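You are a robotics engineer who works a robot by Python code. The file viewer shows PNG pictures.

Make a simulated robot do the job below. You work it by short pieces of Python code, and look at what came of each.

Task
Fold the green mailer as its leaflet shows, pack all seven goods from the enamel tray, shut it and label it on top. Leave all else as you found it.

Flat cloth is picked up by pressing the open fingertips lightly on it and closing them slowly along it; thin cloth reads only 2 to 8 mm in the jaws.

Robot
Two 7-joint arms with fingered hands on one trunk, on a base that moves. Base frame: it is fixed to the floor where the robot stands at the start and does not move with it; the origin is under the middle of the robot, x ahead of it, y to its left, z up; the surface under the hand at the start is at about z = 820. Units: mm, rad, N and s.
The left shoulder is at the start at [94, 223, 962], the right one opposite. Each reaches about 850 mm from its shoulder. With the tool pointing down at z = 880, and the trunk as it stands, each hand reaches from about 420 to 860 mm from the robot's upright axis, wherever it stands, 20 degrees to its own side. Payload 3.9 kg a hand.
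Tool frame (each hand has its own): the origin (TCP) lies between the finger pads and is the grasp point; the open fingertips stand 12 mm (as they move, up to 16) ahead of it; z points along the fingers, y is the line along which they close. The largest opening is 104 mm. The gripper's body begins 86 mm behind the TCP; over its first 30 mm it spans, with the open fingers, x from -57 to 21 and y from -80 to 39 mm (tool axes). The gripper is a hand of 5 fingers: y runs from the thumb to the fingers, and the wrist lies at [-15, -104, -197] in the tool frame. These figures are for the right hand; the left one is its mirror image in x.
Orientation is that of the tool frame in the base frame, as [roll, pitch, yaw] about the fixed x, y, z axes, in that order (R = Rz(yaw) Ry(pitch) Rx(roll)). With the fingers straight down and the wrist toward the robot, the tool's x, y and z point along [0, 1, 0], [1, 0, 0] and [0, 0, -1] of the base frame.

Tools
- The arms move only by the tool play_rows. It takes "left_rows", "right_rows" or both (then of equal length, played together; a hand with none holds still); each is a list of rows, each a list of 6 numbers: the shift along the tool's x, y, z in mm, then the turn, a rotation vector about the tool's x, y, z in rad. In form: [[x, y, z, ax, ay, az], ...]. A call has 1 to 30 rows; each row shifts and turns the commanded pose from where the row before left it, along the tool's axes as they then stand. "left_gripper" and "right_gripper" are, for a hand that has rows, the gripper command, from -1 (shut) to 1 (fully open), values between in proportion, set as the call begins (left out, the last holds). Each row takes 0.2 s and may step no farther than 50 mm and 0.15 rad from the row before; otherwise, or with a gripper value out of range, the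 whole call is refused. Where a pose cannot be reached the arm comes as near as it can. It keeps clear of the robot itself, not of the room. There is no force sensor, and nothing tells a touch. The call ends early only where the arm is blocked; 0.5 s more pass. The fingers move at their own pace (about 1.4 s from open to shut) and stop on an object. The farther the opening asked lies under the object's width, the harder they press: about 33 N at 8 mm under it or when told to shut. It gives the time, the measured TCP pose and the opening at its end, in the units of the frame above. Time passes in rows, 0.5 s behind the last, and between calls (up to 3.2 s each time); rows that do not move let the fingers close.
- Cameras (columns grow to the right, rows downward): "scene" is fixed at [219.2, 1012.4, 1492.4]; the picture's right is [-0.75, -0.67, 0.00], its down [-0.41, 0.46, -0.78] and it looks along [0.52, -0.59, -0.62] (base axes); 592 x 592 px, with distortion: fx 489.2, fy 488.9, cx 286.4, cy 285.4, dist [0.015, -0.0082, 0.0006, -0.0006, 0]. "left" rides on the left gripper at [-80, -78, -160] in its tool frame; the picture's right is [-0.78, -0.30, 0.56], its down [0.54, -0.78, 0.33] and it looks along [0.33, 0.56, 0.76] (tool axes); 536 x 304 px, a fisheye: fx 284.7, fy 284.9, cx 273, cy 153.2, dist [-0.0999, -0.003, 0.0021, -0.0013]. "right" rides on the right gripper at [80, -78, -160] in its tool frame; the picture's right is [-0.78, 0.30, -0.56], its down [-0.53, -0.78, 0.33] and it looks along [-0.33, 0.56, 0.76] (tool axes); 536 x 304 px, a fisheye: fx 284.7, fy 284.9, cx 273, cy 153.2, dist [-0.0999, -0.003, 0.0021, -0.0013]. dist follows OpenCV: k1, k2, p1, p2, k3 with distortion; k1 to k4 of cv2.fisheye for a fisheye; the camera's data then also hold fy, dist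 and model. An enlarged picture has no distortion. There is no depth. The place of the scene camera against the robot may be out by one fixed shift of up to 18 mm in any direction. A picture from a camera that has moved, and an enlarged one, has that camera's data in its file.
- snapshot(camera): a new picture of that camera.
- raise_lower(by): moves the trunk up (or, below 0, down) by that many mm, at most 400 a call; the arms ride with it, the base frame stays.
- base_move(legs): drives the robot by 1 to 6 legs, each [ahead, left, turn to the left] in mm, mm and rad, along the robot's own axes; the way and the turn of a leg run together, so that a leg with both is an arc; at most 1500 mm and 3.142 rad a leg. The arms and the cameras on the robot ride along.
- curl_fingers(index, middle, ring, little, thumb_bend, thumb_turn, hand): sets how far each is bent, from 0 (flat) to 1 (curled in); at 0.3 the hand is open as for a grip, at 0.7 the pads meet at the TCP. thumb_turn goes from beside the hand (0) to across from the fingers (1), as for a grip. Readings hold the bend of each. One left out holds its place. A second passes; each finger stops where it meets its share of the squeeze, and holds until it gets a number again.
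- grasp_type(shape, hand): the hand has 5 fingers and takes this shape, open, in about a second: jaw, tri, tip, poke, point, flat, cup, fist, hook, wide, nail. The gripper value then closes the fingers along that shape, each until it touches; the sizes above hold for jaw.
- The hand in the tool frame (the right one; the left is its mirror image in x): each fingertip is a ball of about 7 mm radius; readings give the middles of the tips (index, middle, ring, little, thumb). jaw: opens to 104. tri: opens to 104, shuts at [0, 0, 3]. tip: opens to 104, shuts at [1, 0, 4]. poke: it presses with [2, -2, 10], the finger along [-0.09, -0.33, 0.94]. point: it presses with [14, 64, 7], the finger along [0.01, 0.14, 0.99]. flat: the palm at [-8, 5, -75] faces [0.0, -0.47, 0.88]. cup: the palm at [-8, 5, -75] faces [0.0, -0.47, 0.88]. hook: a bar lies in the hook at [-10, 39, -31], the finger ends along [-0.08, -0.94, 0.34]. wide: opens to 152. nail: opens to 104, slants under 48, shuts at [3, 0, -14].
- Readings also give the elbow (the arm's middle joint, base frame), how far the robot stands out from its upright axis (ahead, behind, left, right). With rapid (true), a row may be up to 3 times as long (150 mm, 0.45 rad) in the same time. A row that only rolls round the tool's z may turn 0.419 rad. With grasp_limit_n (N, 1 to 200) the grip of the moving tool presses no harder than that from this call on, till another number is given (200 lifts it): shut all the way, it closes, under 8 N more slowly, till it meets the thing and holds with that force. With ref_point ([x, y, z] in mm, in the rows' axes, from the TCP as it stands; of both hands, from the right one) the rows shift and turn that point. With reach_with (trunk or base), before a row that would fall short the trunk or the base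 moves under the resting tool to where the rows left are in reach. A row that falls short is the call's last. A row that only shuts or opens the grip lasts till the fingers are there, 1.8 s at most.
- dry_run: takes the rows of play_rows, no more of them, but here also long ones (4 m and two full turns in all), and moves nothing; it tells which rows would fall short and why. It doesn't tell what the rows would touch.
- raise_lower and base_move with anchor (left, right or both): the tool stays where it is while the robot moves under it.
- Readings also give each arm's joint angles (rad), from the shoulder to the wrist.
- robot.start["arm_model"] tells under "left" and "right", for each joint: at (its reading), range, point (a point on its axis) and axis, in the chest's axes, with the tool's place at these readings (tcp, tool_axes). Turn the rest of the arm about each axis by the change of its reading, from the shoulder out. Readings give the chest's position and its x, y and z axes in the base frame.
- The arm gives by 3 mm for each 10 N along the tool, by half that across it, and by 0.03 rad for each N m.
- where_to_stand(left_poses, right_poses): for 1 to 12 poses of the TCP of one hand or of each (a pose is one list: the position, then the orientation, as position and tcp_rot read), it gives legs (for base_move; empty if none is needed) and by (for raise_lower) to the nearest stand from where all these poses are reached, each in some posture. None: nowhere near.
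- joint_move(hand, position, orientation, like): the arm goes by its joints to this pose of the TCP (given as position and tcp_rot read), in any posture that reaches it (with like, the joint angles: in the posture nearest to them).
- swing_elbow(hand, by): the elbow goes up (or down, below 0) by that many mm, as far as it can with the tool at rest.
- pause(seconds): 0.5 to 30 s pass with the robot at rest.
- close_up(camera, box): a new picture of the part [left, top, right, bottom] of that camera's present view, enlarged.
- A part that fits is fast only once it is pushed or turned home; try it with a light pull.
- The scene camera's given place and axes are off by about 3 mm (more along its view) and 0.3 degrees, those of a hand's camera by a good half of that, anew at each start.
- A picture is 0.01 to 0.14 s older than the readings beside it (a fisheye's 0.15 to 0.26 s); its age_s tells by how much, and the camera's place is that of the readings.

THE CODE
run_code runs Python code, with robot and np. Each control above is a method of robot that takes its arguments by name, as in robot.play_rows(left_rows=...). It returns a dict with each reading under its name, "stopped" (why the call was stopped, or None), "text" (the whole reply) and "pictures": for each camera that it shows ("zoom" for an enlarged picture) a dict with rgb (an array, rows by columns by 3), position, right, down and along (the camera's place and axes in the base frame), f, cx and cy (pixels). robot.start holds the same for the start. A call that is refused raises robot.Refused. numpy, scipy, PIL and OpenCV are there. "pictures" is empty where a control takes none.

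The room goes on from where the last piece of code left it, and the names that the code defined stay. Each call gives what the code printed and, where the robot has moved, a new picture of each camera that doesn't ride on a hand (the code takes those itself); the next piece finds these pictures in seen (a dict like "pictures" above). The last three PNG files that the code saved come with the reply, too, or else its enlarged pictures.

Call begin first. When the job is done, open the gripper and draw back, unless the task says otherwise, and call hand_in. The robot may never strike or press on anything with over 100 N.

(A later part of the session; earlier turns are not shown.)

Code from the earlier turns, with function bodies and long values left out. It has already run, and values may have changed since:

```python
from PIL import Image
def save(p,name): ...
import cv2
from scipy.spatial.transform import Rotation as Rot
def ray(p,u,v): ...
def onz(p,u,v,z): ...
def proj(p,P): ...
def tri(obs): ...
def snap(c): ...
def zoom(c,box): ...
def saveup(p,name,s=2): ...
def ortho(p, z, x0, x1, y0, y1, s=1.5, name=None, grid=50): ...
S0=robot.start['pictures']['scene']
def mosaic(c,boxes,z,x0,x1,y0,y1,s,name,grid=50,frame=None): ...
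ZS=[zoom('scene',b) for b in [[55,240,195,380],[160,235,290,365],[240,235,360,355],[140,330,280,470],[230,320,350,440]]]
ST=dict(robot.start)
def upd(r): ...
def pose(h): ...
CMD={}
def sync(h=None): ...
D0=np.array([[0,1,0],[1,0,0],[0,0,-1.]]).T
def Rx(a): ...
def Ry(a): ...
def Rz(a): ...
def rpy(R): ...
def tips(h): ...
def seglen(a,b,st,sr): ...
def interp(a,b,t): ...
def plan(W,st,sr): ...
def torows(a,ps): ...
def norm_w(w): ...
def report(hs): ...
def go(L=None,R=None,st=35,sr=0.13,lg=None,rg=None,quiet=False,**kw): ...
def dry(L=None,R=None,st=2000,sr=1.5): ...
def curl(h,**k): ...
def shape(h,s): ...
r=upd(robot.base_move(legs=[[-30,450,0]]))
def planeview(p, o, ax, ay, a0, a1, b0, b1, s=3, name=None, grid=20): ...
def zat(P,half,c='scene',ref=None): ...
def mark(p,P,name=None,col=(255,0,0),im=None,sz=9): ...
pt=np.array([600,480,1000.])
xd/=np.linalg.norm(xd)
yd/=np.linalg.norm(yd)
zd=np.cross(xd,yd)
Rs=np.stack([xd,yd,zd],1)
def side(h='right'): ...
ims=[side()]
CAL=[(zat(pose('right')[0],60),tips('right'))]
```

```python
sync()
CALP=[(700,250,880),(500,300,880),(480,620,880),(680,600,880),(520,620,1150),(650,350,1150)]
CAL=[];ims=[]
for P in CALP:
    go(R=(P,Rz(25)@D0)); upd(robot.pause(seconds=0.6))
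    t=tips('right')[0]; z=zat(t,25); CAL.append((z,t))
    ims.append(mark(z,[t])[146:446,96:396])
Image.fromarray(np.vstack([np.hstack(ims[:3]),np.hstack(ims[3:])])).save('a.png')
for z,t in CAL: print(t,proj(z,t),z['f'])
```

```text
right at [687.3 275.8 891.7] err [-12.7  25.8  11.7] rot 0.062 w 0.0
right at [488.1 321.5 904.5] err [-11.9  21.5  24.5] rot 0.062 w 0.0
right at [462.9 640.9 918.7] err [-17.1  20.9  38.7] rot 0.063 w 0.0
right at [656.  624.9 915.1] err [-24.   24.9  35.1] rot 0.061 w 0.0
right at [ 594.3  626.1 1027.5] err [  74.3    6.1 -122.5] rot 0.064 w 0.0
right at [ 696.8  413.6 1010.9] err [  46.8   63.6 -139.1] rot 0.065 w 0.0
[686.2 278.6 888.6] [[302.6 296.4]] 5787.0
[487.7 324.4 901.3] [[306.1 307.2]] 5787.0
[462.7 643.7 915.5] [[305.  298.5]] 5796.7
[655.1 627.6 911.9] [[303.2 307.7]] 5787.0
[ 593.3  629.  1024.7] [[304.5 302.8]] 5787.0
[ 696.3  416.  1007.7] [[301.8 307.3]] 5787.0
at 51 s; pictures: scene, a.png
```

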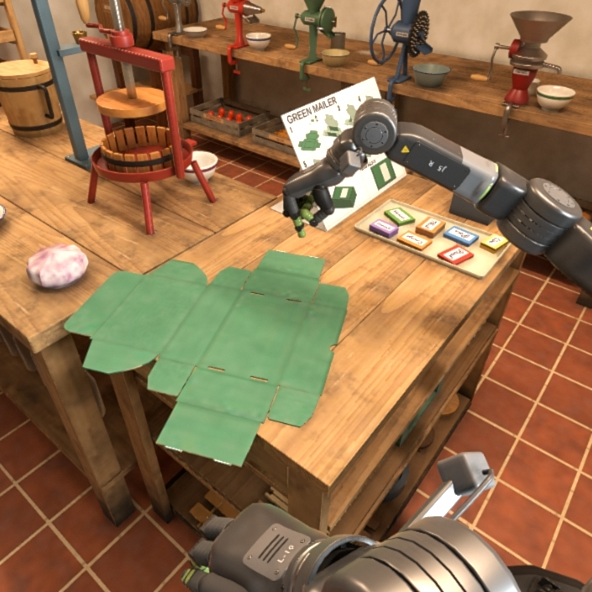

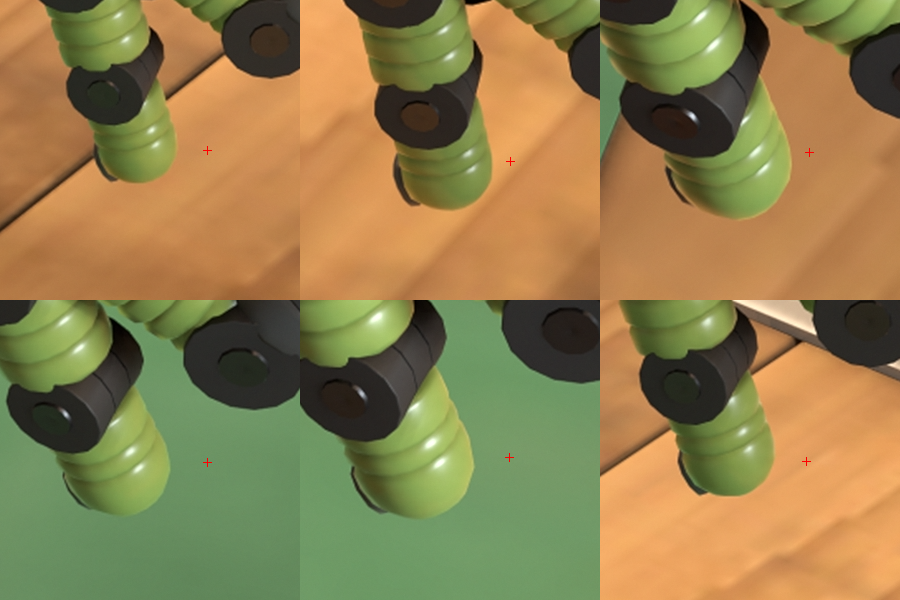

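```python
KEYS=('t:','left_','right_','trunk travel','robot x','stands out','chest ')
def remarks(r): return [l for l in r['text'].split('\n') if not l.startswith(KEYS)]
def go(L=None,R=None,st=35,sr=0.13,lg=None,rg=None,quiet=False,tol=9,**kw):
    W={h:norm_w(w) for h,w in (('left',L),('right',R)) if w is not None}
    P=plan(W,st,sr); hs=list(W); n=len(P[hs[0]])
    for i in range(0,n,30):
        a=dict(kw)
        for h in hs: a[h+'_rows']=torows(CMD[h],P[h][i:i+30])
        if i==0:
            if lg is not None:a['left_gripper']=lg
            if rg is not None:a['right_gripper']=rg
        r=upd(robot.play_rows(**a))
        for h in hs: CMD[h]=P[h][i:i+30][-1]
        rm=remarks(r)
        if rm: print('REMARK',rm)
        bad=any(np.linalg.norm(pose(h)[0]-CMD[h][0])>tol for h in hs)
        if r['stopped'] or bad:
            print('STOPPED',r['stopped']); report(hs)
            for h in hs: sync(h)
            raise RuntimeError('stopped')
    if not quiet: report(hs)
    return r
print(ST['right_joint angles'],ST['right_elbow'],ST['chest position'])
sync()
dry(R=((700,250,900),Rz(25)@D0))
dry(R=((520,620,1150),Rz(25)@D0))
dry(R=((600,480,900),Rz(25)@D0))
```

```text
[2.241, 0.105, -1.389, 0.623, -1.543, 1.342, -3.002] [367.8, 211.7, 1081.2] [29.3, 450.0, 972.2]
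right hand would fall short: row 1 (row 1: joint 7 at its end (1 is at the shoulder); short by 54.0 mm and 0.017 rad; another posture of the arm reaches the last pose; with reach_with the robot looks for a place from which the rows are in reach)
right fingertips at the last pose, as now bent (base frame): [[700.0, 253.0, 898.0], [700.0, 240.0, 948.0], [704.0, 225.0, 956.0], [708.0, 213.0, 963.0], [695.0, 254.0, 942.0]]
right hand would fall short: row 1 (row 1: the arm would meet the robot's body; short by 32.0 mm and 0.0 rad; the last pose is in reach with the trunk moved by 150.0 mm; with reach_with the robot looks for a place from which the rows are in reach)
right fingertips at the last pose, as now bent (base frame): [[519.0, 624.0, 1146.0], [519.0, 611.0, 1196.0], [523.0, 595.0, 1204.0], [527.0, 584.0, 1211.0], [514.0, 625.0, 1190.0]]
every row is in reach
right fingertips at the last pose, as now bent (base frame): [[599.0, 483.0, 897.0], [600.0, 470.0, 947.0], [604.0, 454.0, 955.0], [607.0, 443.0, 962.0], [594.0, 484.0, 941.0]]
at 53 s; pictures: scene
```

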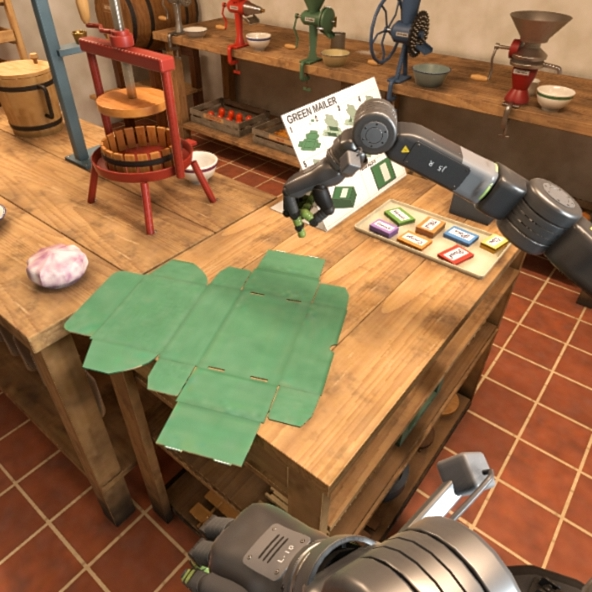

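```python
from scipy.optimize import least_squares
obs=[(140,147),(451-300,168),(741-600,168),(123,468-300),(421-300,465-300),(731-600,454-300)]
obs=[(u+96,v+146) for u,v in obs]
def res(x):
    out=[]
    Rr=Rot.from_rotvec(x[3:]*1e-3).as_matrix()
    for (z,t),o in zip(CAL,obs):
        q=dict(z); q['position']=z['position']+x[:3]
        for k in('right','down','along'): q[k]=Rr@z[k]
        out+=list((proj(q,t)[0]-o)*np.linalg.norm(t-z['position'])/z['f']/0.6)
    return np.r_[out,x[:3]/12,x[3:]/4]
s=least_squares(res,np.zeros(6)); print(s.x,s.fun[:12]*0.6); SX=s.x
AM=robot.start['arm_model']
def fk(h,q,full=False):
    m=AM[h]; T=np.eye(4); pts=[]
    for i in range(7):
        a=np.array(m['axis'][i]);a/=np.linalg.norm(a);p=np.array(m['point'][i])
        pts.append(T[:3,:3]@p+T[:3,3])
        Ri=Rot.from_rotvec(a*(q[i]-m['at'][i])).as_matrix(); Ti=np.eye(4);Ti[:3,:3]=Ri;Ti[:3,3]=p-Ri@p; T=T@Ti
    C=np.array(ST['chest axes']).T; c=np.array(ST['chest position'])
    p=c+C@(T[:3,:3]@np.array(m['tcp'])+T[:3,3]); R=C@T[:3,:3]@np.array(m['tool_axes']).T
    return (p,R,np.array(pts)@C.T+c) if full else (p,R)
print(fk('right',ST['right_joint angles'])[0],pose('right')[0])
go(R=((560,330,1030),D0))
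r=upd(robot.raise_lower(by=150)); sync(); print(r['text'])
```

```text
[ 1.3 -8.4 -6.  -3.1  2.7 -6.6] [ 0.4  0.2 -0.2 -0.9 -0.9  0.5  0.1  0.5  0.3 -0.5  0.4  0.3]
[ 697.   409.5 1012.6] [ 696.9  413.3 1010.7]
REMARK ["right joints allow a turn about the tool's z of: [1.571, -0.698]"]
right at [ 560.8  329.8 1030.1] err [ 0.8 -0.2  0.1] rot 0.005 w 0.0
t: 59.2
left_position: [329.1, 887.2, 1180.7]
left_tcp_rot: [-3.14, 0.003, 1.569]
left_gripper_width: 97.7
left_shape: jaw
left_bend: [0.31, 0.3, 0.3, 0.3, 0.34, 0.97]
left_fingertips: [[-5.7, 58.1, 3.3], [11.0, 58.6, 4.3], [27.1, 58.9, 0.4], [43.0, 57.5, -18.9], [0.2, -58.6, 2.1]]
left_joint angles: [0.541, 1.871, 0.171, 1.874, 1.85, -1.466, 0.344]
left_elbow: [-22.9, 983.6, 1224.3]
right_position: [559.7, 330.9, 1179.1]
right_tcp_rot: [-3.141, 0.004, 1.57]
right_gripper_width: 0.0
right_shape: poke
right_bend: [0.71, 0.93, 0.95, 0.96, 1.0, 1.0]
right_fingertips: [[2.5, 0.6, 3.2], [-8.9, -3.4, -46.9], [-24.8, -7.5, -55.7], [-37.2, -9.1, -61.9], [6.5, -2.4, -41.1]]
right_joint angles: [2.077, 0.452, -1.438, 1.314, -1.77, 1.557, -2.293]
right_elbow: [275.8, 97.3, 1252.5]
trunk travel left (down, up): [-246.0, 146.0]
robot x, y, heading: [-31.5, 450.5, -0.003]
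stands out: [631.0, 396.0, 608.0, 419.0]
chest position: [-35.7, 452.2, 1130.4]
chest axes: [[0.9968, -0.002, -0.0794], [0.0019, 1.0, -0.0015], [0.0794, 0.0013, 0.9968]]
at 59 s; pictures: scene
```

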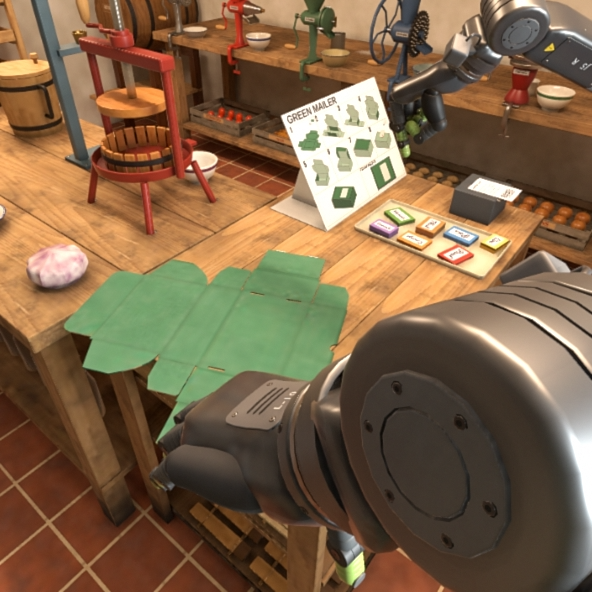

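```python
def fixscene(p):
    if p.get('fixed'): return p
    q=dict(p); Rr=Rot.from_rotvec(SX[3:]*1e-3).as_matrix(); q['position']=np.array(p['position'])+SX[:3]
    for k in('right','down','along'): q[k]=Rr@np.array(p[k])
    q['fixed']=True; return q
def snap(c):
    p=robot.snapshot(camera=c)['pictures'][c]; return fixscene(p) if c=='scene' else p
def zoom(c,box):
    p=robot.close_up(camera=c,box=[int(b) for b in box])['pictures']['zoom']; return fixscene(p) if c=='scene' else p
S0=fixscene(S0); ZS=[fixscene(z) for z in ZS]
def jm(h,p,R,like=None):
    a=dict(hand=h,position=[float(x) for x in p],orientation=rpy(R))
    if like is not None:a['like']=[float(x) for x in like]
    r=upd(robot.joint_move(**a)); print(remarks(r),r['stopped']); sync(h); print(pose(h)[0],ST[h+'_joint angles']); return r
go(L=((420,720,1000),D0))
jm('right',(500,280,1100),D0,like=[1.5,0.9,-0.8,1.5,1.37,-1.4,0.5])
print(ST['left_joint angles'],ST['left_elbow'],ST['right_elbow'])
```

```text
REMARK ["left joints allow a turn about the tool's z of: [3.491, -2.094]"]
left at [422.6 719.8 999.8] err [ 2.6 -0.2 -0.2] rot 0.005 w 97.7
[] None
[ 499.5  280.6 1100.9] [1.768, 0.709, -1.185, 1.773, 1.196, -1.67, 0.965]
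[-0.351, 2.262, 0.398, 2.182, 1.379, -0.763, 1.196] [110.5, 920.2, 1318.1] [259.2, 26.5, 1170.3]
at 70 s; pictures: scene
```

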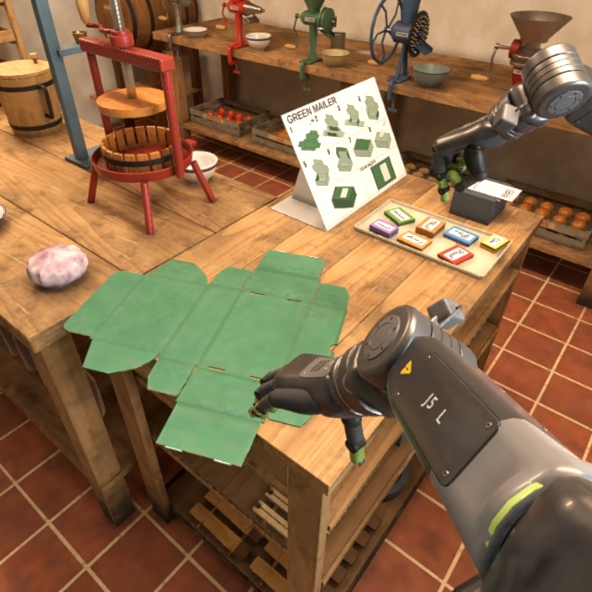

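```python
def remarks(r): return [l for l in r['text'].split('\n') if not l.startswith(KEYS) and 'joints allow' not in l]
r=upd(robot.swing_elbow(hand='left',by=-250)); print(remarks(r),ST['left_elbow'],ST['left_joint angles']); sync()
go(R=((520,330,860),D0)); sync()
go(R=((520,330,842),D0))
for z in np.arange(838,815,-2.):
    go(R=((520,330,z),D0),quiet=True)
    p=pose('right')[0]; print(z,p,tips('right')[0],ST['right_fingertips'][0],ST['right_bend'][0])
    if tips('right')[0][2]-(z-3.3)>3: break
go(R=((520,330,870),D0))
```

```text
['left hand out of reach, approached as far as the arm can: row 1'] [132.6, 970.2, 1170.2] [-1.182, 1.929, 1.449, 2.183, 1.218, -1.29, 1.03]
right at [519.9 329.7 862.6] err [-0.1 -0.3  2.6] rot 0.008 w 0.0
right at [521.4 330.7 839.9] err [ 1.4  0.7 -2.1] rot 0.004 w 0.0
838.0 [522.3 329.5 834.7] [522.9 332.  831.5] [2.5, 0.6, 3.2] 0.71
836.0 [521.4 330.2 832.9] [522.  332.7 829.7] [2.5, 0.6, 3.2] 0.71
834.0 [522.4 330.8 830.8] [523.  333.3 827.6] [2.5, 0.6, 3.2] 0.71
832.0 [521.4 330.5 831.4] [522.  333.  828.2] [2.5, 0.6, 3.2] 0.71
830.0 [521.2 331.9 829.9] [521.1 333.9 826.8] [2.0, -0.1, 3.1] 0.71
828.0 [521.6 331.8 829.7] [520.5 333.5 825.8] [1.7, -1.1, 3.9] 0.71
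826.0 [522.4 330.9 830.6] [521.6 334.2 828.4] [3.3, -0.8, 2.2] 0.71
right at [520.9 329.9 867.4] err [ 0.9 -0.1 -2.6] rot 0.002 w 0.0
at 81 s; pictures: scene
```

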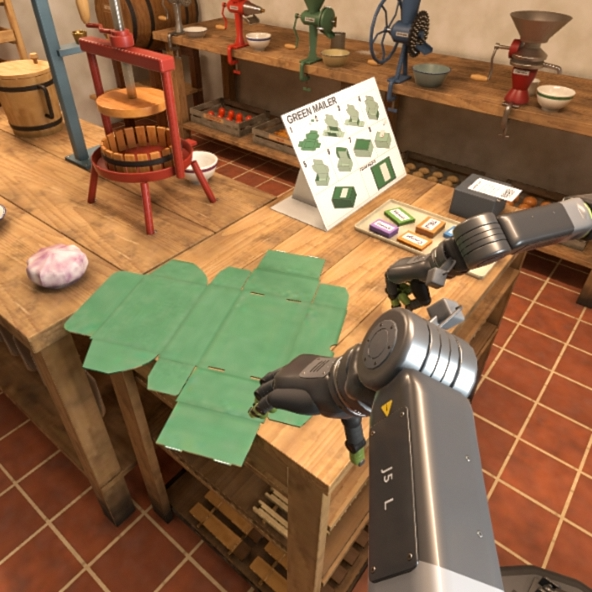

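```python
def trim(h,k=0.7):
    CMD[h]=interp(CMD[h],pose(h),k)
trim('right',1.0)
def ik(h,p,R,q0,w=0.02):
    lo,hi=np.array(AM[h]['range']).T; q0=np.clip(q0,lo+1e-3,hi-1e-3)
    def f(q):
        a,B=fk(h,q); return np.r_[(a-p)/100,Rot.from_matrix(R.T@B).as_rotvec(),w*(q-q0)*0.3,w*((q-(lo+hi)/2)/((hi-lo)/2))**3]
    s=least_squares(f,q0,bounds=(lo,hi),max_nfev=40)
    return s.x,np.linalg.norm(s.fun[:3])*100+np.linalg.norm(s.fun[3:6])*100
def iks(h,p,R,n=14,show=True):
    lo,hi=np.array(AM[h]['range']).T; rng=np.random.default_rng(0); out=[]
    for i in range(n):
        q,e=ik(h,np.array(p,float),R,lo+(hi-lo)*rng.uniform(.15,.85,7))
        if e<2: out.append((float(np.minimum(q-lo,hi-q).min()),q,fk(h,q,True)[2][3]))
    out.sort(key=lambda t:-t[0])
    if show:
        for m,q,e in out: print('%.2f'%m,[round(float(x),2) for x in q],e)
    return out
iks('left',(480,640,950),D0)
mosaic('scene',[S0]+ZS,820,380,1150,100,850,1.5,'a.png')
```

```text
0.51 [1.61, 0.9, -1.46, 2.0, -2.14, 1.37, -2.0] [ 222.7  915.4 1121.4]
0.51 [1.51, 0.89, -1.33, 2.0, -2.17, 1.43, -2.04] [ 223.7  913.1 1100.7]
0.51 [1.81, 0.9, -1.7, 2.0, -2.08, 1.25, -1.93] [ 220.7  915.2 1159.8]
0.51 [1.74, 0.9, -1.62, 2.0, 1.04, -1.29, 1.19] [ 221.3  916.  1147.6]
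0.51 [1.48, 0.88, -1.3, 2.0, 0.96, -1.44, 1.09] [ 223.8  912.5 1096.2]
0.46 [1.3, 0.84, -1.07, 2.0, 0.89, -1.55, 1.01] [ 225.4  902.8 1057.9]
0.44 [1.27, 0.82, -1.03, 2.0, -2.26, 1.57, -2.15] [ 225.7  900.2 1050.6]
0.29 [1.07, 0.71, -0.76, 2.0, 0.76, -1.71, 0.86] [227.2 874.6 999.8]
0.15 [-0.83, 2.42, 0.79, 2.0, 1.2, -0.88, 1.41] [ 212.9  877.9 1272.9]
0.15 [0.91, 0.53, -0.51, 2.0, 0.58, -1.86, 0.67] [227.9 829.3 947.8]
0.00 [0.76, -0.22, 0.11, 2.01, -0.25, -2.01, -0.21] [220.6 601.3 892.1]
at 81 s; pictures: a.png
```

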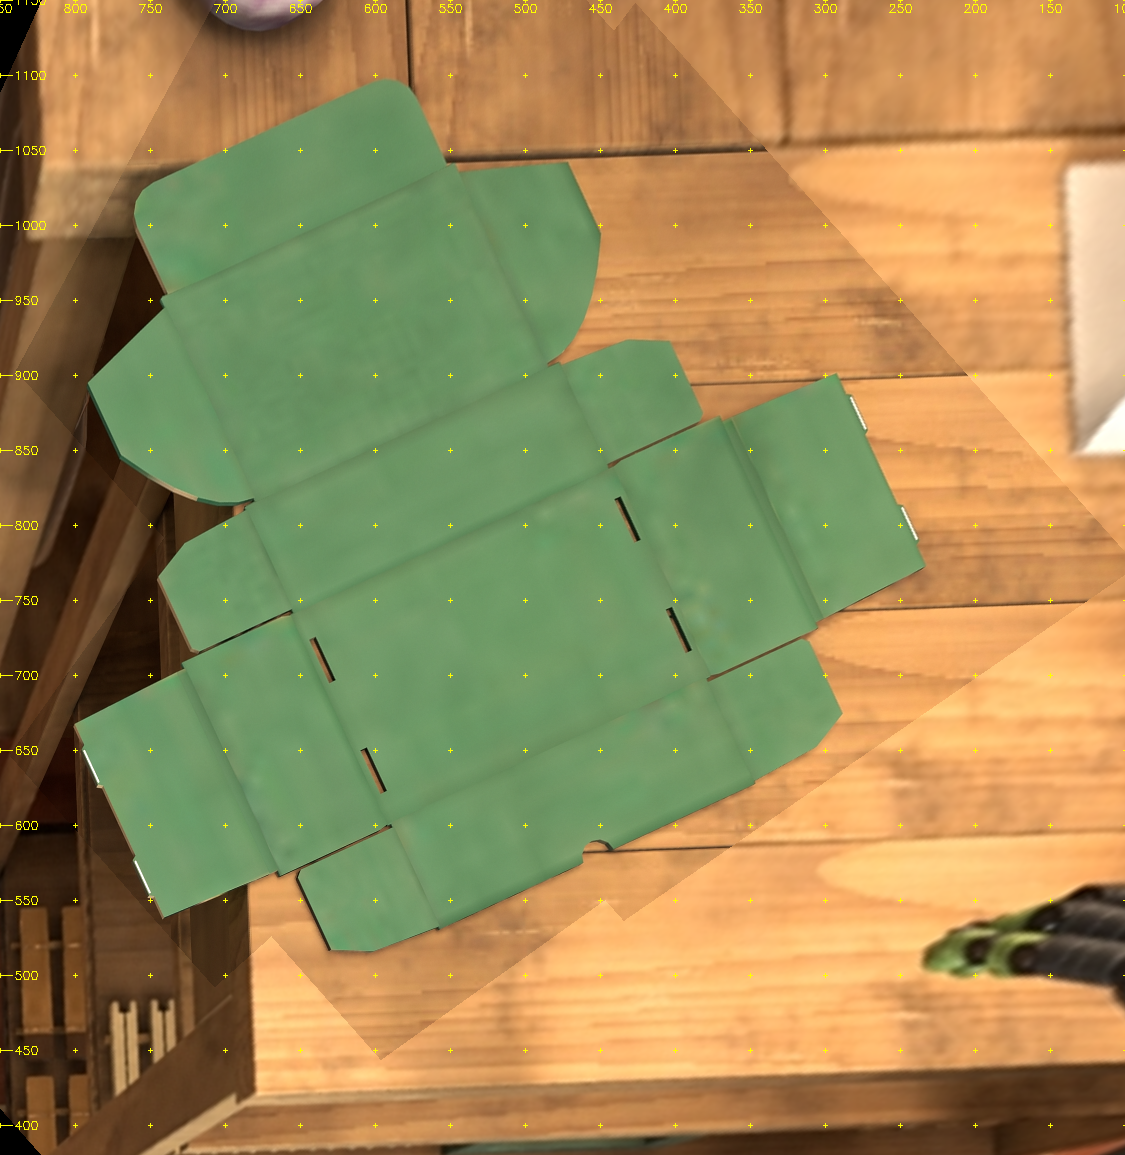

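```python
jm('left',(380,760,1000),D0,like=[1.3,0.84,-1.07,2.0,0.89,-1.55,1.01])
shape('right','jaw')
BX=dict(c=np.array([720.,517.]),a=24.7)
def W(u,v,w=0.,B=None):
    B=B or BX; return np.r_[B['c'],820.]+Rz(B['a'])@np.array([u,v,w],float)
def RB(R,B=None):
    B=B or BX; return Rz(B['a'])@R
B1=dict(c=np.array([519.,592.]),a=2.3)
Rh=Rz(35)@D0
print(W(-70,-50),W(-70,-50,B=B1))
go(R=(W(-70,-50,60),RB(Rh)))
dry(R=[(W(-70,-50,10),RB(Rh)),(W(-70,-50,10,B1),RB(Rh,B1))])
```

```text
[] None
[380.3 760.2 999.2] [0.99, 1.304, -0.553, 2.288, 1.192, -1.536, 0.836]
[677.3 442.3 820. ] [451.1 539.2 820. ]
REMARK ['right hand out of reach, approached as far as the arm can: row 9 (row 9: the arm is stretched; short by 13.0 mm and 0.07 rad)']
STOPPED None
right at [668.9 435.5 878.8] err [-8.4 -6.8 -1.2] rot 0.070 w 96.8
Traceback (most recent call last):
  File "code16", line 12, in <module>
    go(R=(W(-70,-50,60),RB(Rh)))
    ~~^^^^^^^^^^^^^^^^^^^^^^^^^^
  File "code11", line 21, in go
    raise RuntimeError('stopped')
RuntimeError: stopped
at 91 s; pictures: scene
```

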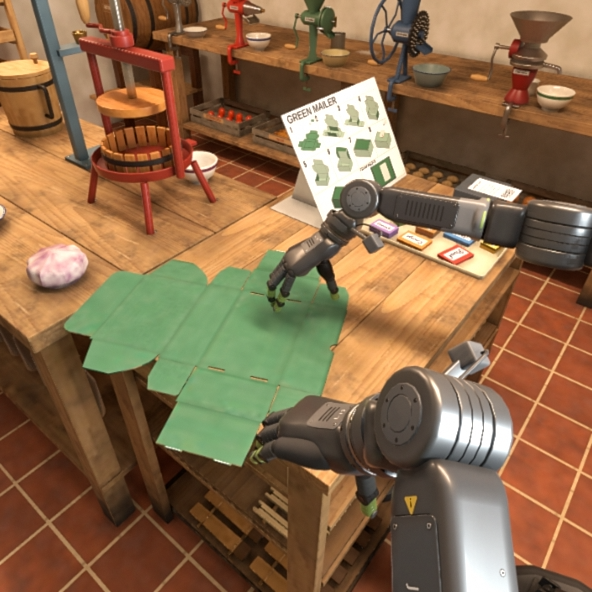

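```python
print([onz(S0,488,505,z) for z in (100,200,300)],[onz(S0,560,437,z) for z in (100,200,300)])
go(R=((600,430,1020),Rz(45)@D0),L=((400,780,1080),D0))
r=upd(robot.raise_lower(by=-110)); print(remarks(r)); 
r=upd(robot.base_move(legs=[[30,70,0]])); print(r['text']); sync()
```

```text
[array([254.9,  66.6, 100. ]), array([252.5, 134.3, 200. ]), array([250. , 201.9, 300. ])] [array([ 173.8, -312.1,  100. ]), array([ 177.1, -217.2,  200. ]), array([ 180.5, -122.3,  300. ])]
left at [ 399.   779.7 1080.4] err [-1.  -0.3  0.4] rot 0.003 w 97.7
right at [ 597.4  430.6 1018.7] err [-2.6  0.6 -1.3] rot 0.010 w 96.8
[]
t: 98.8
left_position: [428.8, 847.9, 971.4]
left_tcp_rot: [-3.139, -0.006, 1.572]
left_gripper_width: 97.7
left_shape: jaw
left_bend: [0.3, 0.3, 0.3, 0.3, 0.34, 0.97]
left_fingertips: [[-5.7, 58.1, 3.3], [11.0, 58.6, 4.3], [27.1, 58.9, 0.4], [43.0, 57.5, -18.9], [0.2, -58.6, 2.1]]
left_joint angles: [1.326, 1.192, -0.326, 2.206, 1.372, -1.894, 0.747]
left_elbow: [196.4, 1043.0, 962.8]
right_position: [625.9, 498.9, 909.4]
right_tcp_rot: [3.141, 0.005, 2.361]
right_gripper_width: 96.8
right_shape: jaw
right_bend: [0.31, 0.3, 0.3, 0.3, 0.34, 0.97]
right_fingertips: [[6.5, 56.7, 2.7], [-10.9, 59.0, 4.1], [-27.6, 60.4, -0.6], [-43.4, 56.7, -18.5], [0.6, -60.0, 1.3]]
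right_joint angles: [1.578, 0.267, -0.84, 1.388, 1.093, -1.518, 0.103]
right_elbow: [389.3, 223.1, 946.6]
trunk travel left (down, up): [-136.0, 256.0]
robot x, y, heading: [-2.6, 521.4, -0.006]
stands out: [707.0, 436.0, 605.0, 373.0]
chest position: [39.0, 519.2, 1014.1]
chest axes: [[0.9726, -0.002, -0.2324], [0.0019, 1.0, -0.001], [0.2324, 0.0006, 0.9726]]
at 99 s; pictures: scene
```

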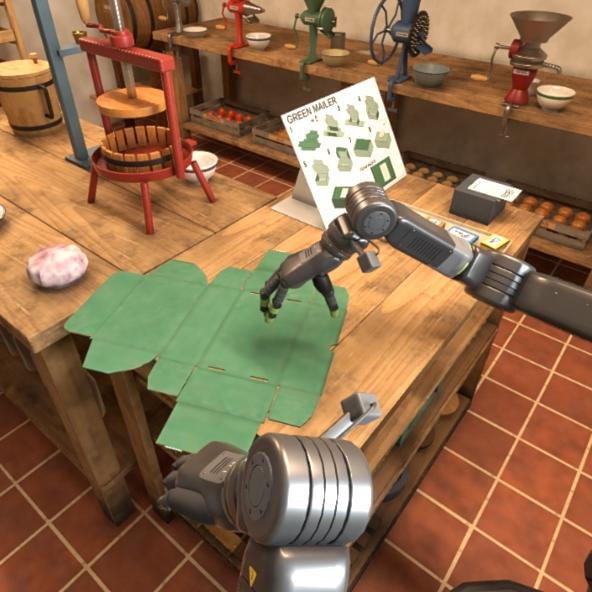

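```python
def report(hs):
    for h in hs:
        p,R=pose(h); e=p-CMD[h][0]; er=Rot.from_matrix(CMD[h][1].T@R).magnitude()
        print(h,'at',p,'err',e,'rot %.3f'%er,'w',ST[h+'_gripper_width'],'elb',np.round(ST[h+'_elbow']),'q',[round(x,2) for x in ST[h+'_joint angles']])
def elbow(h,by):
    r=upd(robot.swing_elbow(hand=h,by=by)); print(remarks(r),ST[h+'_elbow'])
elbow('right',90); sync()
Rh=Rz(35)@D0
go(R=(W(-20,-40,40),RB(Rh)),rg=1); trim('right')
dry(R=[(W(-20,-40,10),RB(Rh)),(W(-20,-40,10,B1),RB(Rh,B1))])
go(R=(W(-20,-40,20),RB(Rh))); trim('right'); print(tips('right'))
go(R=(W(-20,-40,9.5),RB(Rh)),st=5); print(tips('right'))
```

```text
[] [381.7, 182.0, 1032.6]
right at [719.8 473.9 859.9] err [ 1.3  1.6 -0.1] rot 0.010 w 96.8 elb [ 402.  261. 1005.] q [1.79, 0.17, -1.24, 0.65, 1.67, -1.23, -0.62]
every row is in reach
right fingertips at the last pose, as now bent (base frame): [[542.0, 590.0, 827.0], [554.0, 578.0, 826.0], [564.0, 565.0, 830.0], [571.0, 551.0, 849.0], [452.0, 515.0, 828.0]]
right at [716.9 470.3 840.4] err [-1.6 -2.   0.4] rot 0.009 w 96.8 elb [400. 252. 997.] q [1.75, 0.2, -1.24, 0.72, 1.64, -1.18, -0.59]
[[740.3 522.4 837.8]
 [756.4 515.4 836.4]
 [771.5 508.1 841.2]
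 [783.1 496.9 859.2]
 [685.7 419.  839. ]]
right at [718.6 472.  833.4] err [ 0.1 -0.3  3.9] rot 0.010 w 96.0 elb [402. 254. 989.] q [1.74, 0.18, -1.24, 0.69, 1.64, -1.18, -0.62]
[[741.6 524.3 831.1]
 [757.2 517.2 830.1]
 [772.9 510.2 834.7]
 [784.5 499.  852.6]
 [687.8 420.5 831.6]]
at 105 s; pictures: scene
```

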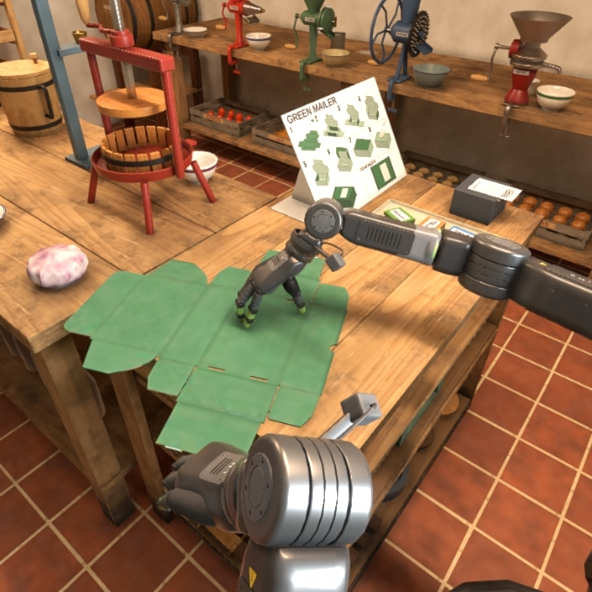

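```python
Bm=dict(c=np.array([620.,545.]),a=13.)
go(R=(W(-20,-40,9.0,Bm),RB(Rh,Bm)),st=12,sr=0.03); print(tips('right'))
```

```text
right at [613.3 502.7 833.4] err [3.8 1.2 4.4] rot 0.021 w 97.3 elb [378. 162. 990.] q [1.75, 0.46, -1.41, 1.5, 1.37, -1.05, 0.21]
[[646.5 549.2 831.8]
 [660.8 539.3 829.7]
 [674.2 529.  835.4]
 [683.2 515.5 853.3]
 [572.7 458.6 830.9]]
at 109 s; pictures: scene
```

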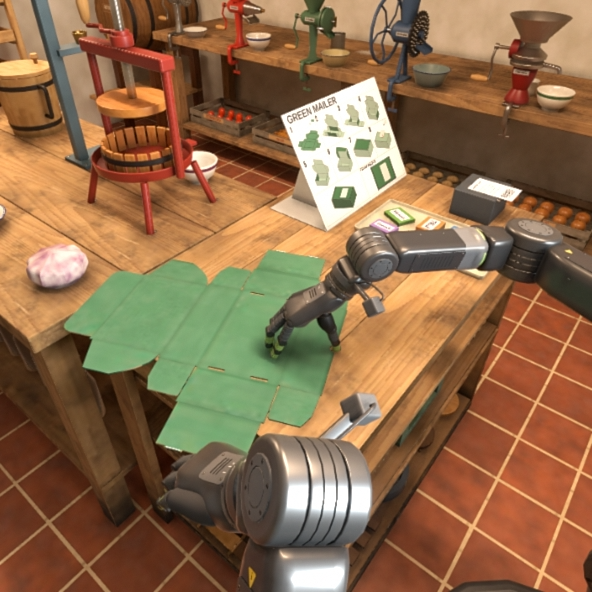

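```python
go(R=(W(-20,-40,90,Bm),RB(Rh,Bm))); trim('right')
def RZY(z,y):
    z=np.array(z,float);z/=np.linalg.norm(z);y=np.array(y,float);y-=z*(y@z);y/=np.linalg.norm(y)
    return np.stack([np.cross(y,z),y,z],1)
def hd(a,el=0): 
    a=np.radians(a);el=np.radians(el);return np.array([np.cos(a)*np.cos(el),np.sin(a)*np.cos(el),np.sin(el)])
for ys in (1,-1):
  for a in (-45,-65):
    print(ys,a)
    for B in (BX,B1):
        o=iks('left',W(-45,262,2,B),RB(RZY(hd(a),(0,0,ys)),B),n=6,show=False)
        for m,q,e in o[:2]: print('  %.2f'%m,[round(float(x),2) for x in q],e)
```

```text
right at [610.7 503.1 912. ] err [1.2 1.6 2. ] rot 0.005 w 97.4 elb [ 379.  177. 1032.] q [1.87, 0.43, -1.35, 1.44, 1.49, -1.2, 0.18]
1 -45
  0.75 [0.75, 0.99, -1.16, 1.76, 1.31, 1.1, -0.45] [ 182.1 1002.9  838.9]
  0.62 [0.2, 0.22, 0.05, 1.76, -0.31, 0.57, 0.69] [ 88.6 813.2 685.3]
  0.88 [0.02, 0.53, 0.33, 1.64, -0.28, 1.11, 1.21] [ 38.  912.  728.4]
  0.88 [0.03, 0.52, 0.34, 1.64, -0.29, 1.11, 1.22] [ 38.7 909.8 726.9]
1 -65
  0.89 [0.89, 1.02, -1.25, 1.57, 0.99, 1.11, 0.11] [ 198. 1009.  861.]
  0.81 [0.33, 0.41, -0.01, 1.57, -0.35, 0.84, 1.03] [126.1 869.9 707.6]
  0.59 [0.23, 0.71, 0.12, 1.36, -0.19, 1.42, 1.35] [ 96.6 955.5 758.3]
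  0.44 [0.74, 1.24, -1.14, 1.36, 0.64, 1.57, 0.73] [ 145.6 1043.7  901.2]
-1 -45
  0.29 [1.09, 1.15, -1.04, 2.22, -2.5, 0.91, 0.84] [ 196.9 1032.3  915.8]
  0.29 [0.57, 0.78, -0.32, 2.22, -2.49, 1.22, 0.38] [174.8 965.9 787.8]
  0.37 [1.11, 1.78, -1.26, 2.14, -0.87, 0.4, -0.96] [  43.  1064.1 1042.2]
  0.37 [-0.23, 1.01, 0.56, 2.14, -1.51, 1.05, -0.58] [  19.3 1023.1  849.8]
-1 -65
  0.45 [1.28, 1.28, -1.24, 2.06, -1.87, 0.57, 0.12] [ 179.6 1047.7  954.5]
  0.45 [0.59, 0.94, -0.3, 2.06, -1.96, 1.02, -0.1] [ 165.1 1001.   826.5]
  0.64 [-0.04, 1.14, 0.38, 1.88, -1.17, 1.23, -1.02] [  61.6 1041.3  876.2]
  0.64 [-0.22, 1.3, 0.42, 1.88, -1.02, 1.07, -1.11] [  59.  1057.6  924.9]
at 113 s; pictures: scene
```

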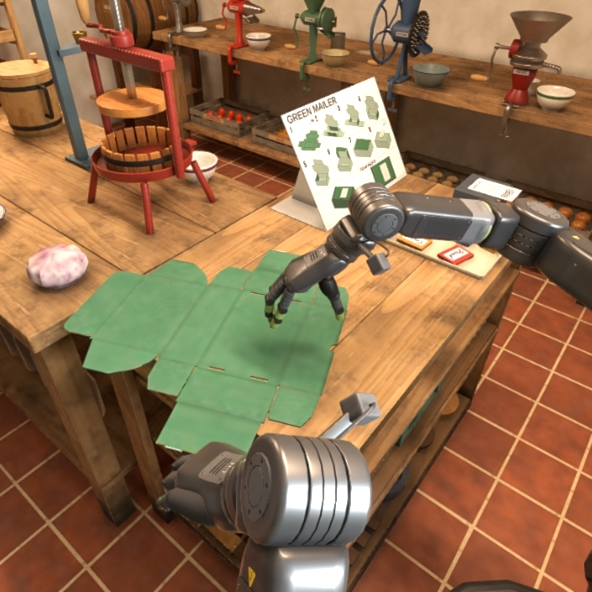

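```python
Rp=RZY(hd(-60),(0,0,1))
shape('left','tri')
pg=W(-35,252,1.5); Rg=RB(Rp)
pre=pg-Rg[:,2]*90
mid=Rz(-20)@Ry(-45)@D0
way=[((440,880,930),mid),(pre+[0,20,30],Rg),(pre,Rg)]
r=dry(L=way+[(pg,Rg),(W(-35,252,1.5,B1),RB(Rp,B1))])
```

```text
every row is in reach
left fingertips at the last pose, as now bent (base frame): [[469.0, 834.0, 880.0], [485.0, 842.0, 881.0], [468.0, 899.0, 814.0], [476.0, 910.0, 814.0], [477.0, 839.0, 763.0]]
at 116 s; pictures: scene
```

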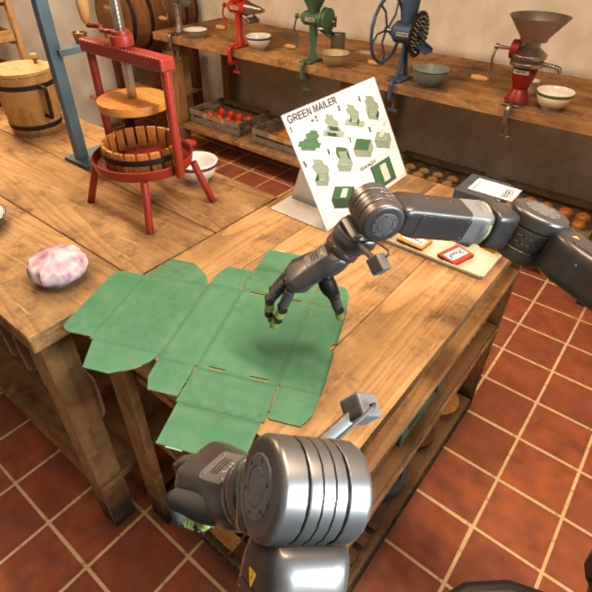

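```python
go(L=way,lg=0.2); trim('left')
L=snap('left'); 
edge=[W(-70,280.5,3),W(70,280.5,3),W(-77,198,3),W(77,198,3)]
q=dict(L); q['rgb']=mark(L,edge); saveup(q,'a.png')
z=zat(W(-50,270,2),50,'left',L); mark(z,edge,'b.png')
```

```text
left at [509.7 782.2 822.2] err [ 0.3 -1.1  0.7] rot 0.007 w 62.0 elb [ 217. 1034.  958.] q [1.55, 1.15, -2.28, 1.75, 1.35, 1.54, -0.14]
at 122 s; pictures: scene, a.png, b.png
```

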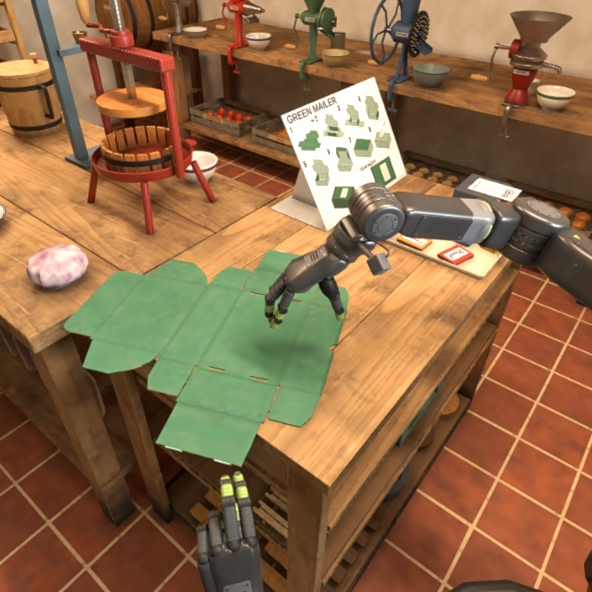

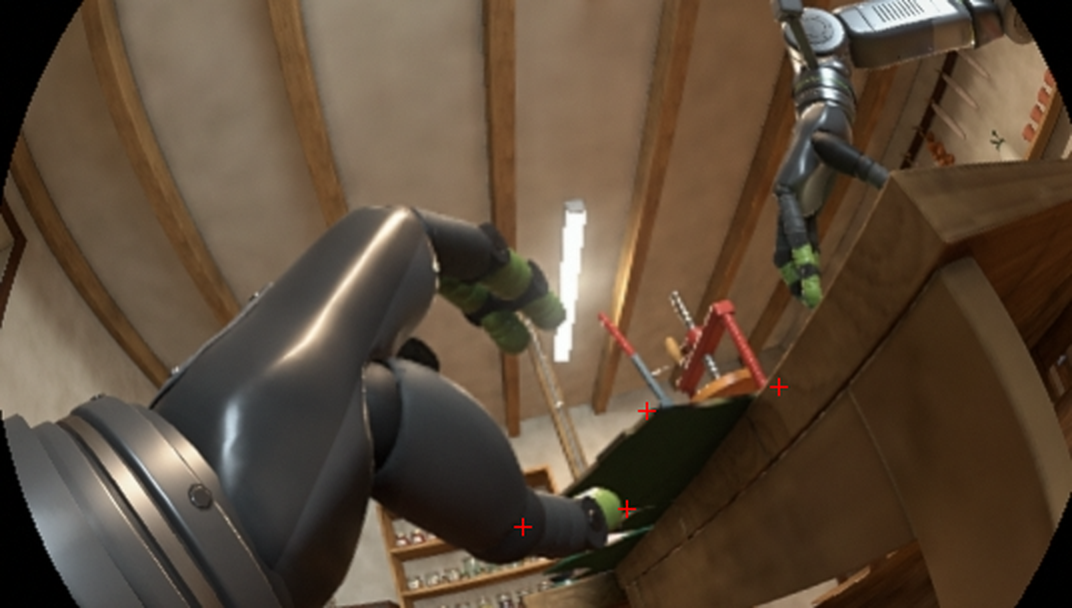

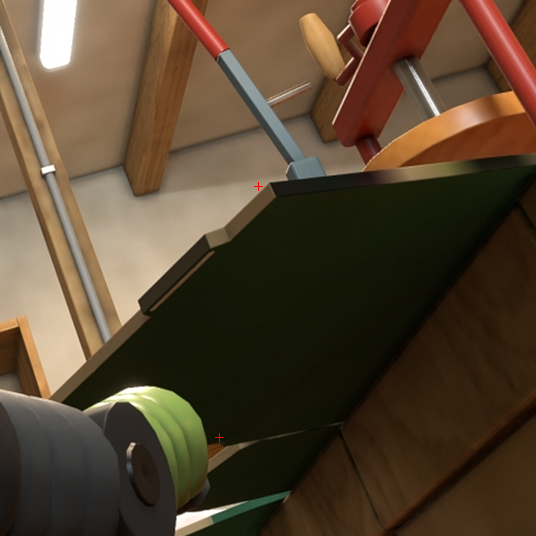

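```python
def hold(h,n=3,g=None,**kw):
    k={'left':'L','right':'R'}[h]; a={k:[CMD[h]]}
    rows=[[0.]*6]*n; a={h+'_rows':rows}
    if g is not None: a[h+'_gripper']=g
    r=upd(robot.play_rows(**a,**kw)); 
    if remarks(r) or r['stopped']: print(remarks(r),r['stopped'])
    return r
go(L=(pg,Rg),st=15)
hold('left',6,-1,grasp_limit_n=25); report(['left']); print(tips('left'))
Bm=dict(c=np.array([660.,545.]),a=18.)
go(L=(W(-35,252,1.5,Bm),RB(Rp,Bm)),st=8,sr=0.02)
```

```text
left at [585.  731.1 822.1] err [ 2.1 -0.2  0.6] rot 0.001 w 62.0 elb [ 266. 1000.  927.] q [1.46, 0.96, -2.05, 1.59, 1.43, 1.4, -0.13]
left at [585.  731.3 822.5] err [ 2.1 -0.   1. ] rot 0.004 w 0.1 elb [ 266. 1000.  927.] q [1.46, 0.96, -2.05, 1.59, 1.43, 1.4, -0.13]
[[582.4 721.1 825.2]
 [592.5 737.4 825. ]
 [547.9 788.7 815. ]
 [550.  800.  815.6]
 [586.3 729.8 813.5]]
left at [548.6 773.4 821.6] err [-0.2 -0.5  0.1] rot 0.006 w 0.1 elb [ 234. 1022.  942.] q [1.49, 1.08, -2.12, 1.58, 1.28, 1.46, 0.07]
at 131 s; pictures: scene
```

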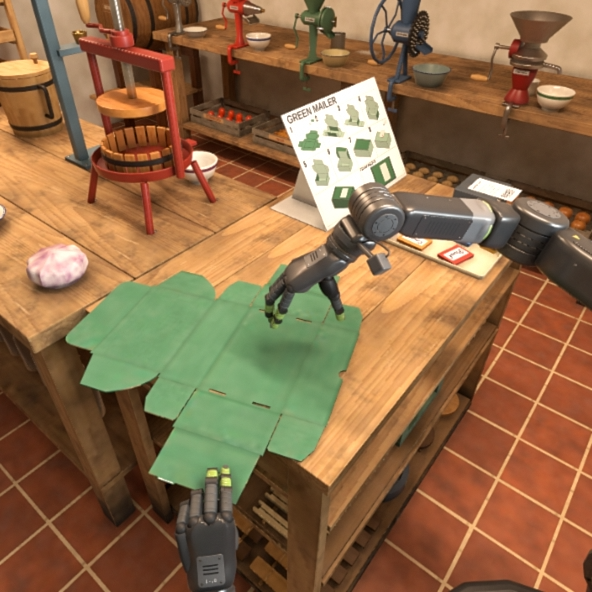

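```python
im=mosaic('scene',ZS,823,-170,400,-10,300,2.2,'a.png',grid=20,frame=((718,519),np.radians(24.7)))
im=mosaic('scene',ZS,823,-170,400,-300,10,2.2,'b.png',grid=20,frame=((718,519),np.radians(24.7)))
```

```text
at 131 s; pictures: a.png, b.png
```

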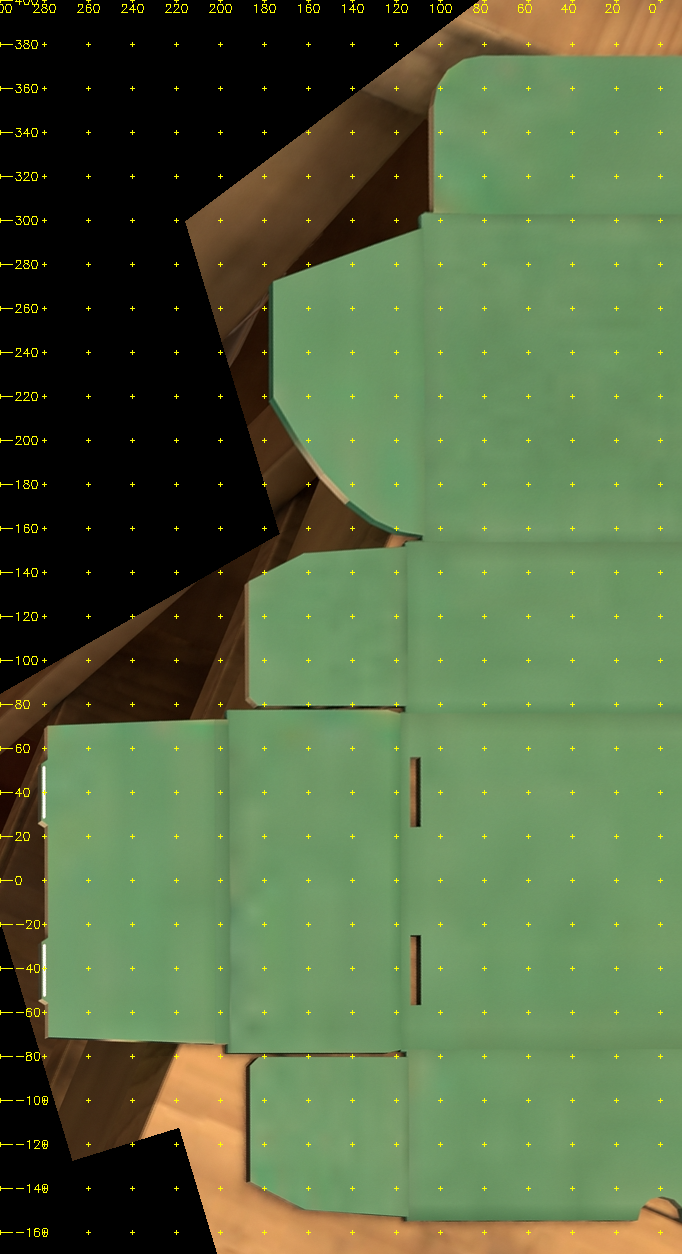

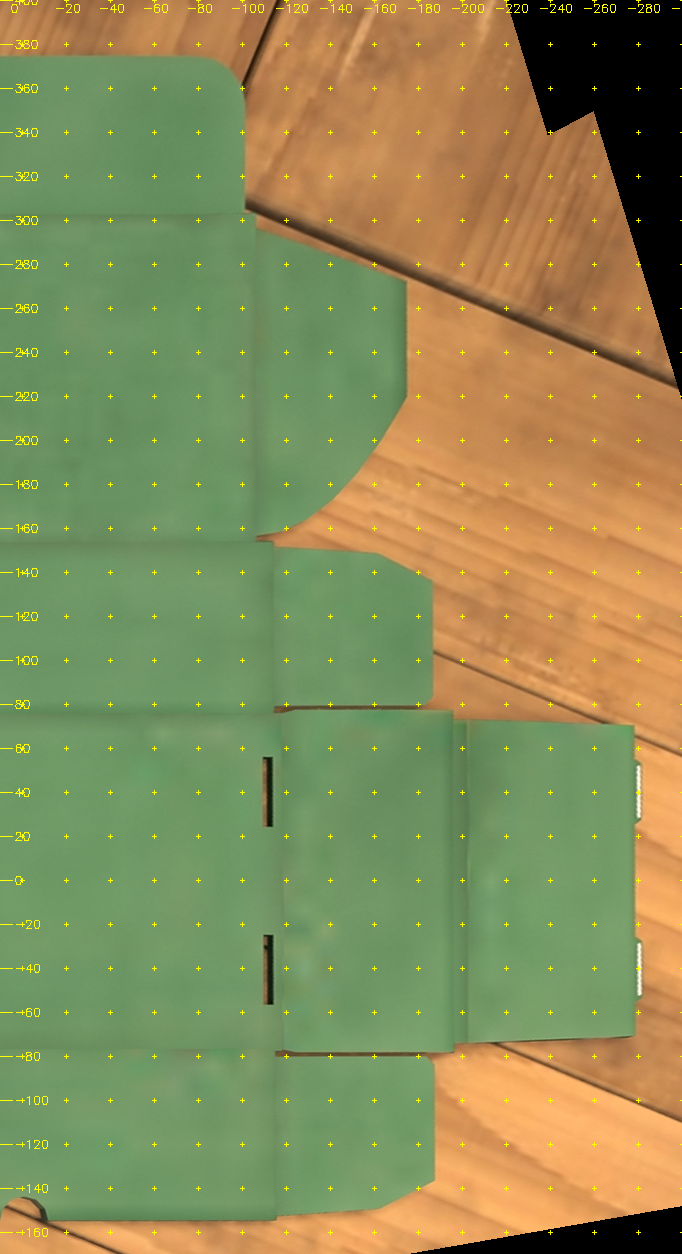

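```python
PAN={}
def addp(n,par,hp,ax,poly): PAN[n]=dict(par=par,hp=np.array([hp[0],hp[1],1.5]),ax=np.array([ax[0],ax[1],0.]),poly=np.array(poly,float))
addp('base',None,(0,0),(0,1),[(-76.5,-118),(76.5,-118),(76.5,118),(-76.5,118)])
addp('F','base',(-76.5,0),(0,1),[(-76.5,-114.7),(-154.5,-114.7),(-154.5,-11),(-147,-8),(-144,0),(-147,8),(-154.5,11),(-154.5,114.7),(-76.5,114.7)])
addp('B','base',(76.5,0),(0,-1),[(76.5,-114.7),(154,-114.7),(154,114.7),(76.5,114.7)])
addp('Lid','B',(154,0),(0,-1),[(154,-106.5),(303,-106.5),(303,106.5),(154,106.5)])
addp('T','Lid',(303,0),(0,-1),[(303,-102),(353,-102),(368,-96),(375,-80),(375,80),(368,96),(353,102),(303,102)])
for s,n in((1,'L'),(-1,'R')):
    m=lambda pl:[(u,s*v) for u,v in pl]
    addp('D'+n,'Lid',(0,s*106.5),(s,0),m([(296,106.5),(272,175.5),(220,175.5),(195,160),(172,141),(161,126),(156,106.5)]))
    ear=[(79.5,114.7),(79.5,183),(83,187),(136,187),(149,162),(152,114.7)]
    addp('EB'+n,'B',(0,s*114.7),(s,0),m(ear)); addp('EF'+n,'F',(0,s*114.7),(s,0),m([(-u,v) for u,v in ear]))
    addp('S'+n,'base',(0,s*118),(s,0),m([(-77.5,118),(-77.5,196),(77.5,196),(77.5,118)]))
    addp('G'+n,'S'+n,(0,s*196),(s,0),m([(-73.5,196),(-73.5,203),(73.5,203),(73.5,196)]))
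    addp('I'+n,'G'+n,(0,s*203),(s,0),m([(-73.5,203),(-71,278.5),(-55,278.5),(-53,281.5),(-28,281.5),(-26,278.5),(26,278.5),(28,281.5),(53,281.5),(55,278.5),(71,278.5),(73.5,203)]))
A={n:0. for n in PAN}
def PT(n,A_=None):
    A_=A_ or A; p=PAN[n]
    if p['par'] is None: return np.eye(3),np.zeros(3)
    Rp_,tp=PT(p['par'],A_); Rr=Rot.from_rotvec(p['ax']*np.radians(A_[n])).as_matrix()
    return Rp_@Rr, Rp_@(p['hp']-Rr@p['hp'])+tp
def PW(n,pts,B=None,**ang):
    B=B or BX; Rr,t=PT(n,{**A,**ang}); pts=np.array(pts,float)
    return (pts@Rr.T+t)@Rz(B['a']).T+np.r_[B['c'],820.]
def poly3(n,w=1.5): return np.c_[PAN[n]['poly'],np.full(len(PAN[n]['poly']),w)]
def overlay(p,name=None,s=1,only=None,B=None,col=(255,0,0),**ang):
    im=cv2.resize(p['rgb'],None,fx=s,fy=s,interpolation=cv2.INTER_CUBIC)
    for n in (only or PAN):
        P=PW(n,poly3(n),B,**ang); P=np.vstack([np.linspace(a,b,8) for a,b in zip(P,np.roll(P,-1,0))])
        ok=(P-p['position'])@p['along']>5
        if not ok.all(): continue
        uv=(proj(p,P)+.5)*s-.5
        if np.abs(uv).max()>1e4: continue
        cv2.polylines(im,[np.round(uv*8).astype(np.int32)],True,col,1,cv2.LINE_AA,3)
    if name: Image.fromarray(im).save(name)
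    return im
def fit(obs,names,pose_=True,verbose=True):
    # obs: (pic,panel,(u,v,w),(px,py))
    def unpack(x):
        B=dict(c=BX['c']+x[:2],a=BX['a']+x[2]); return B,{n:A[n]+x[3+i] for i,n in enumerate(names)}
    def f(x):
        B,an=unpack(x); o=[]
        for p,n,pt,uv in obs:
            P=PW(n,pt,B,**an); o+=list((proj(p,P)[0]-uv)*np.linalg.norm(P-p['position'])/p['f'])
        return np.r_[o,x[:3]*(0.02 if pose_ else 100),x[3:]*0.005]
    s=least_squares(f,np.zeros(3+len(names))); B,an=unpack(s.x); BX.update(B); A.update(an)
    if verbose: print(BX,{n:round(float(v),1) for n,v in an.items()},'res',s.fun[:2*len(obs)])
go(L=(W(-35,252,1.5,B1),RB(Rp,B1)),st=10,sr=0.025)
BX.update(c=B1['c'].copy(),a=B1['a'])
go(R=((560,330,980),Rz(45)@D0))
z1=zoom('scene',[130,270,450,590]); overlay(z1,'a.png',s=2)
```

```text
left at [473.5 841.9 819.8] err [-0.4 -0.5 -1.7] rot 0.009 w 0.1 elb [ 186. 1045.  949.] q [1.42, 1.24, -2.07, 1.45, 0.96, 1.65, 0.46]
right at [556.4 328.2 979.6] err [-3.6 -1.8 -0.4] rot 0.008 w 97.4 elb [ 294.   54. 1043.] q [1.94, 0.88, -1.2, 1.67, 1.68, -1.37, 0.05]
at 137 s; pictures: scene, a.png
```

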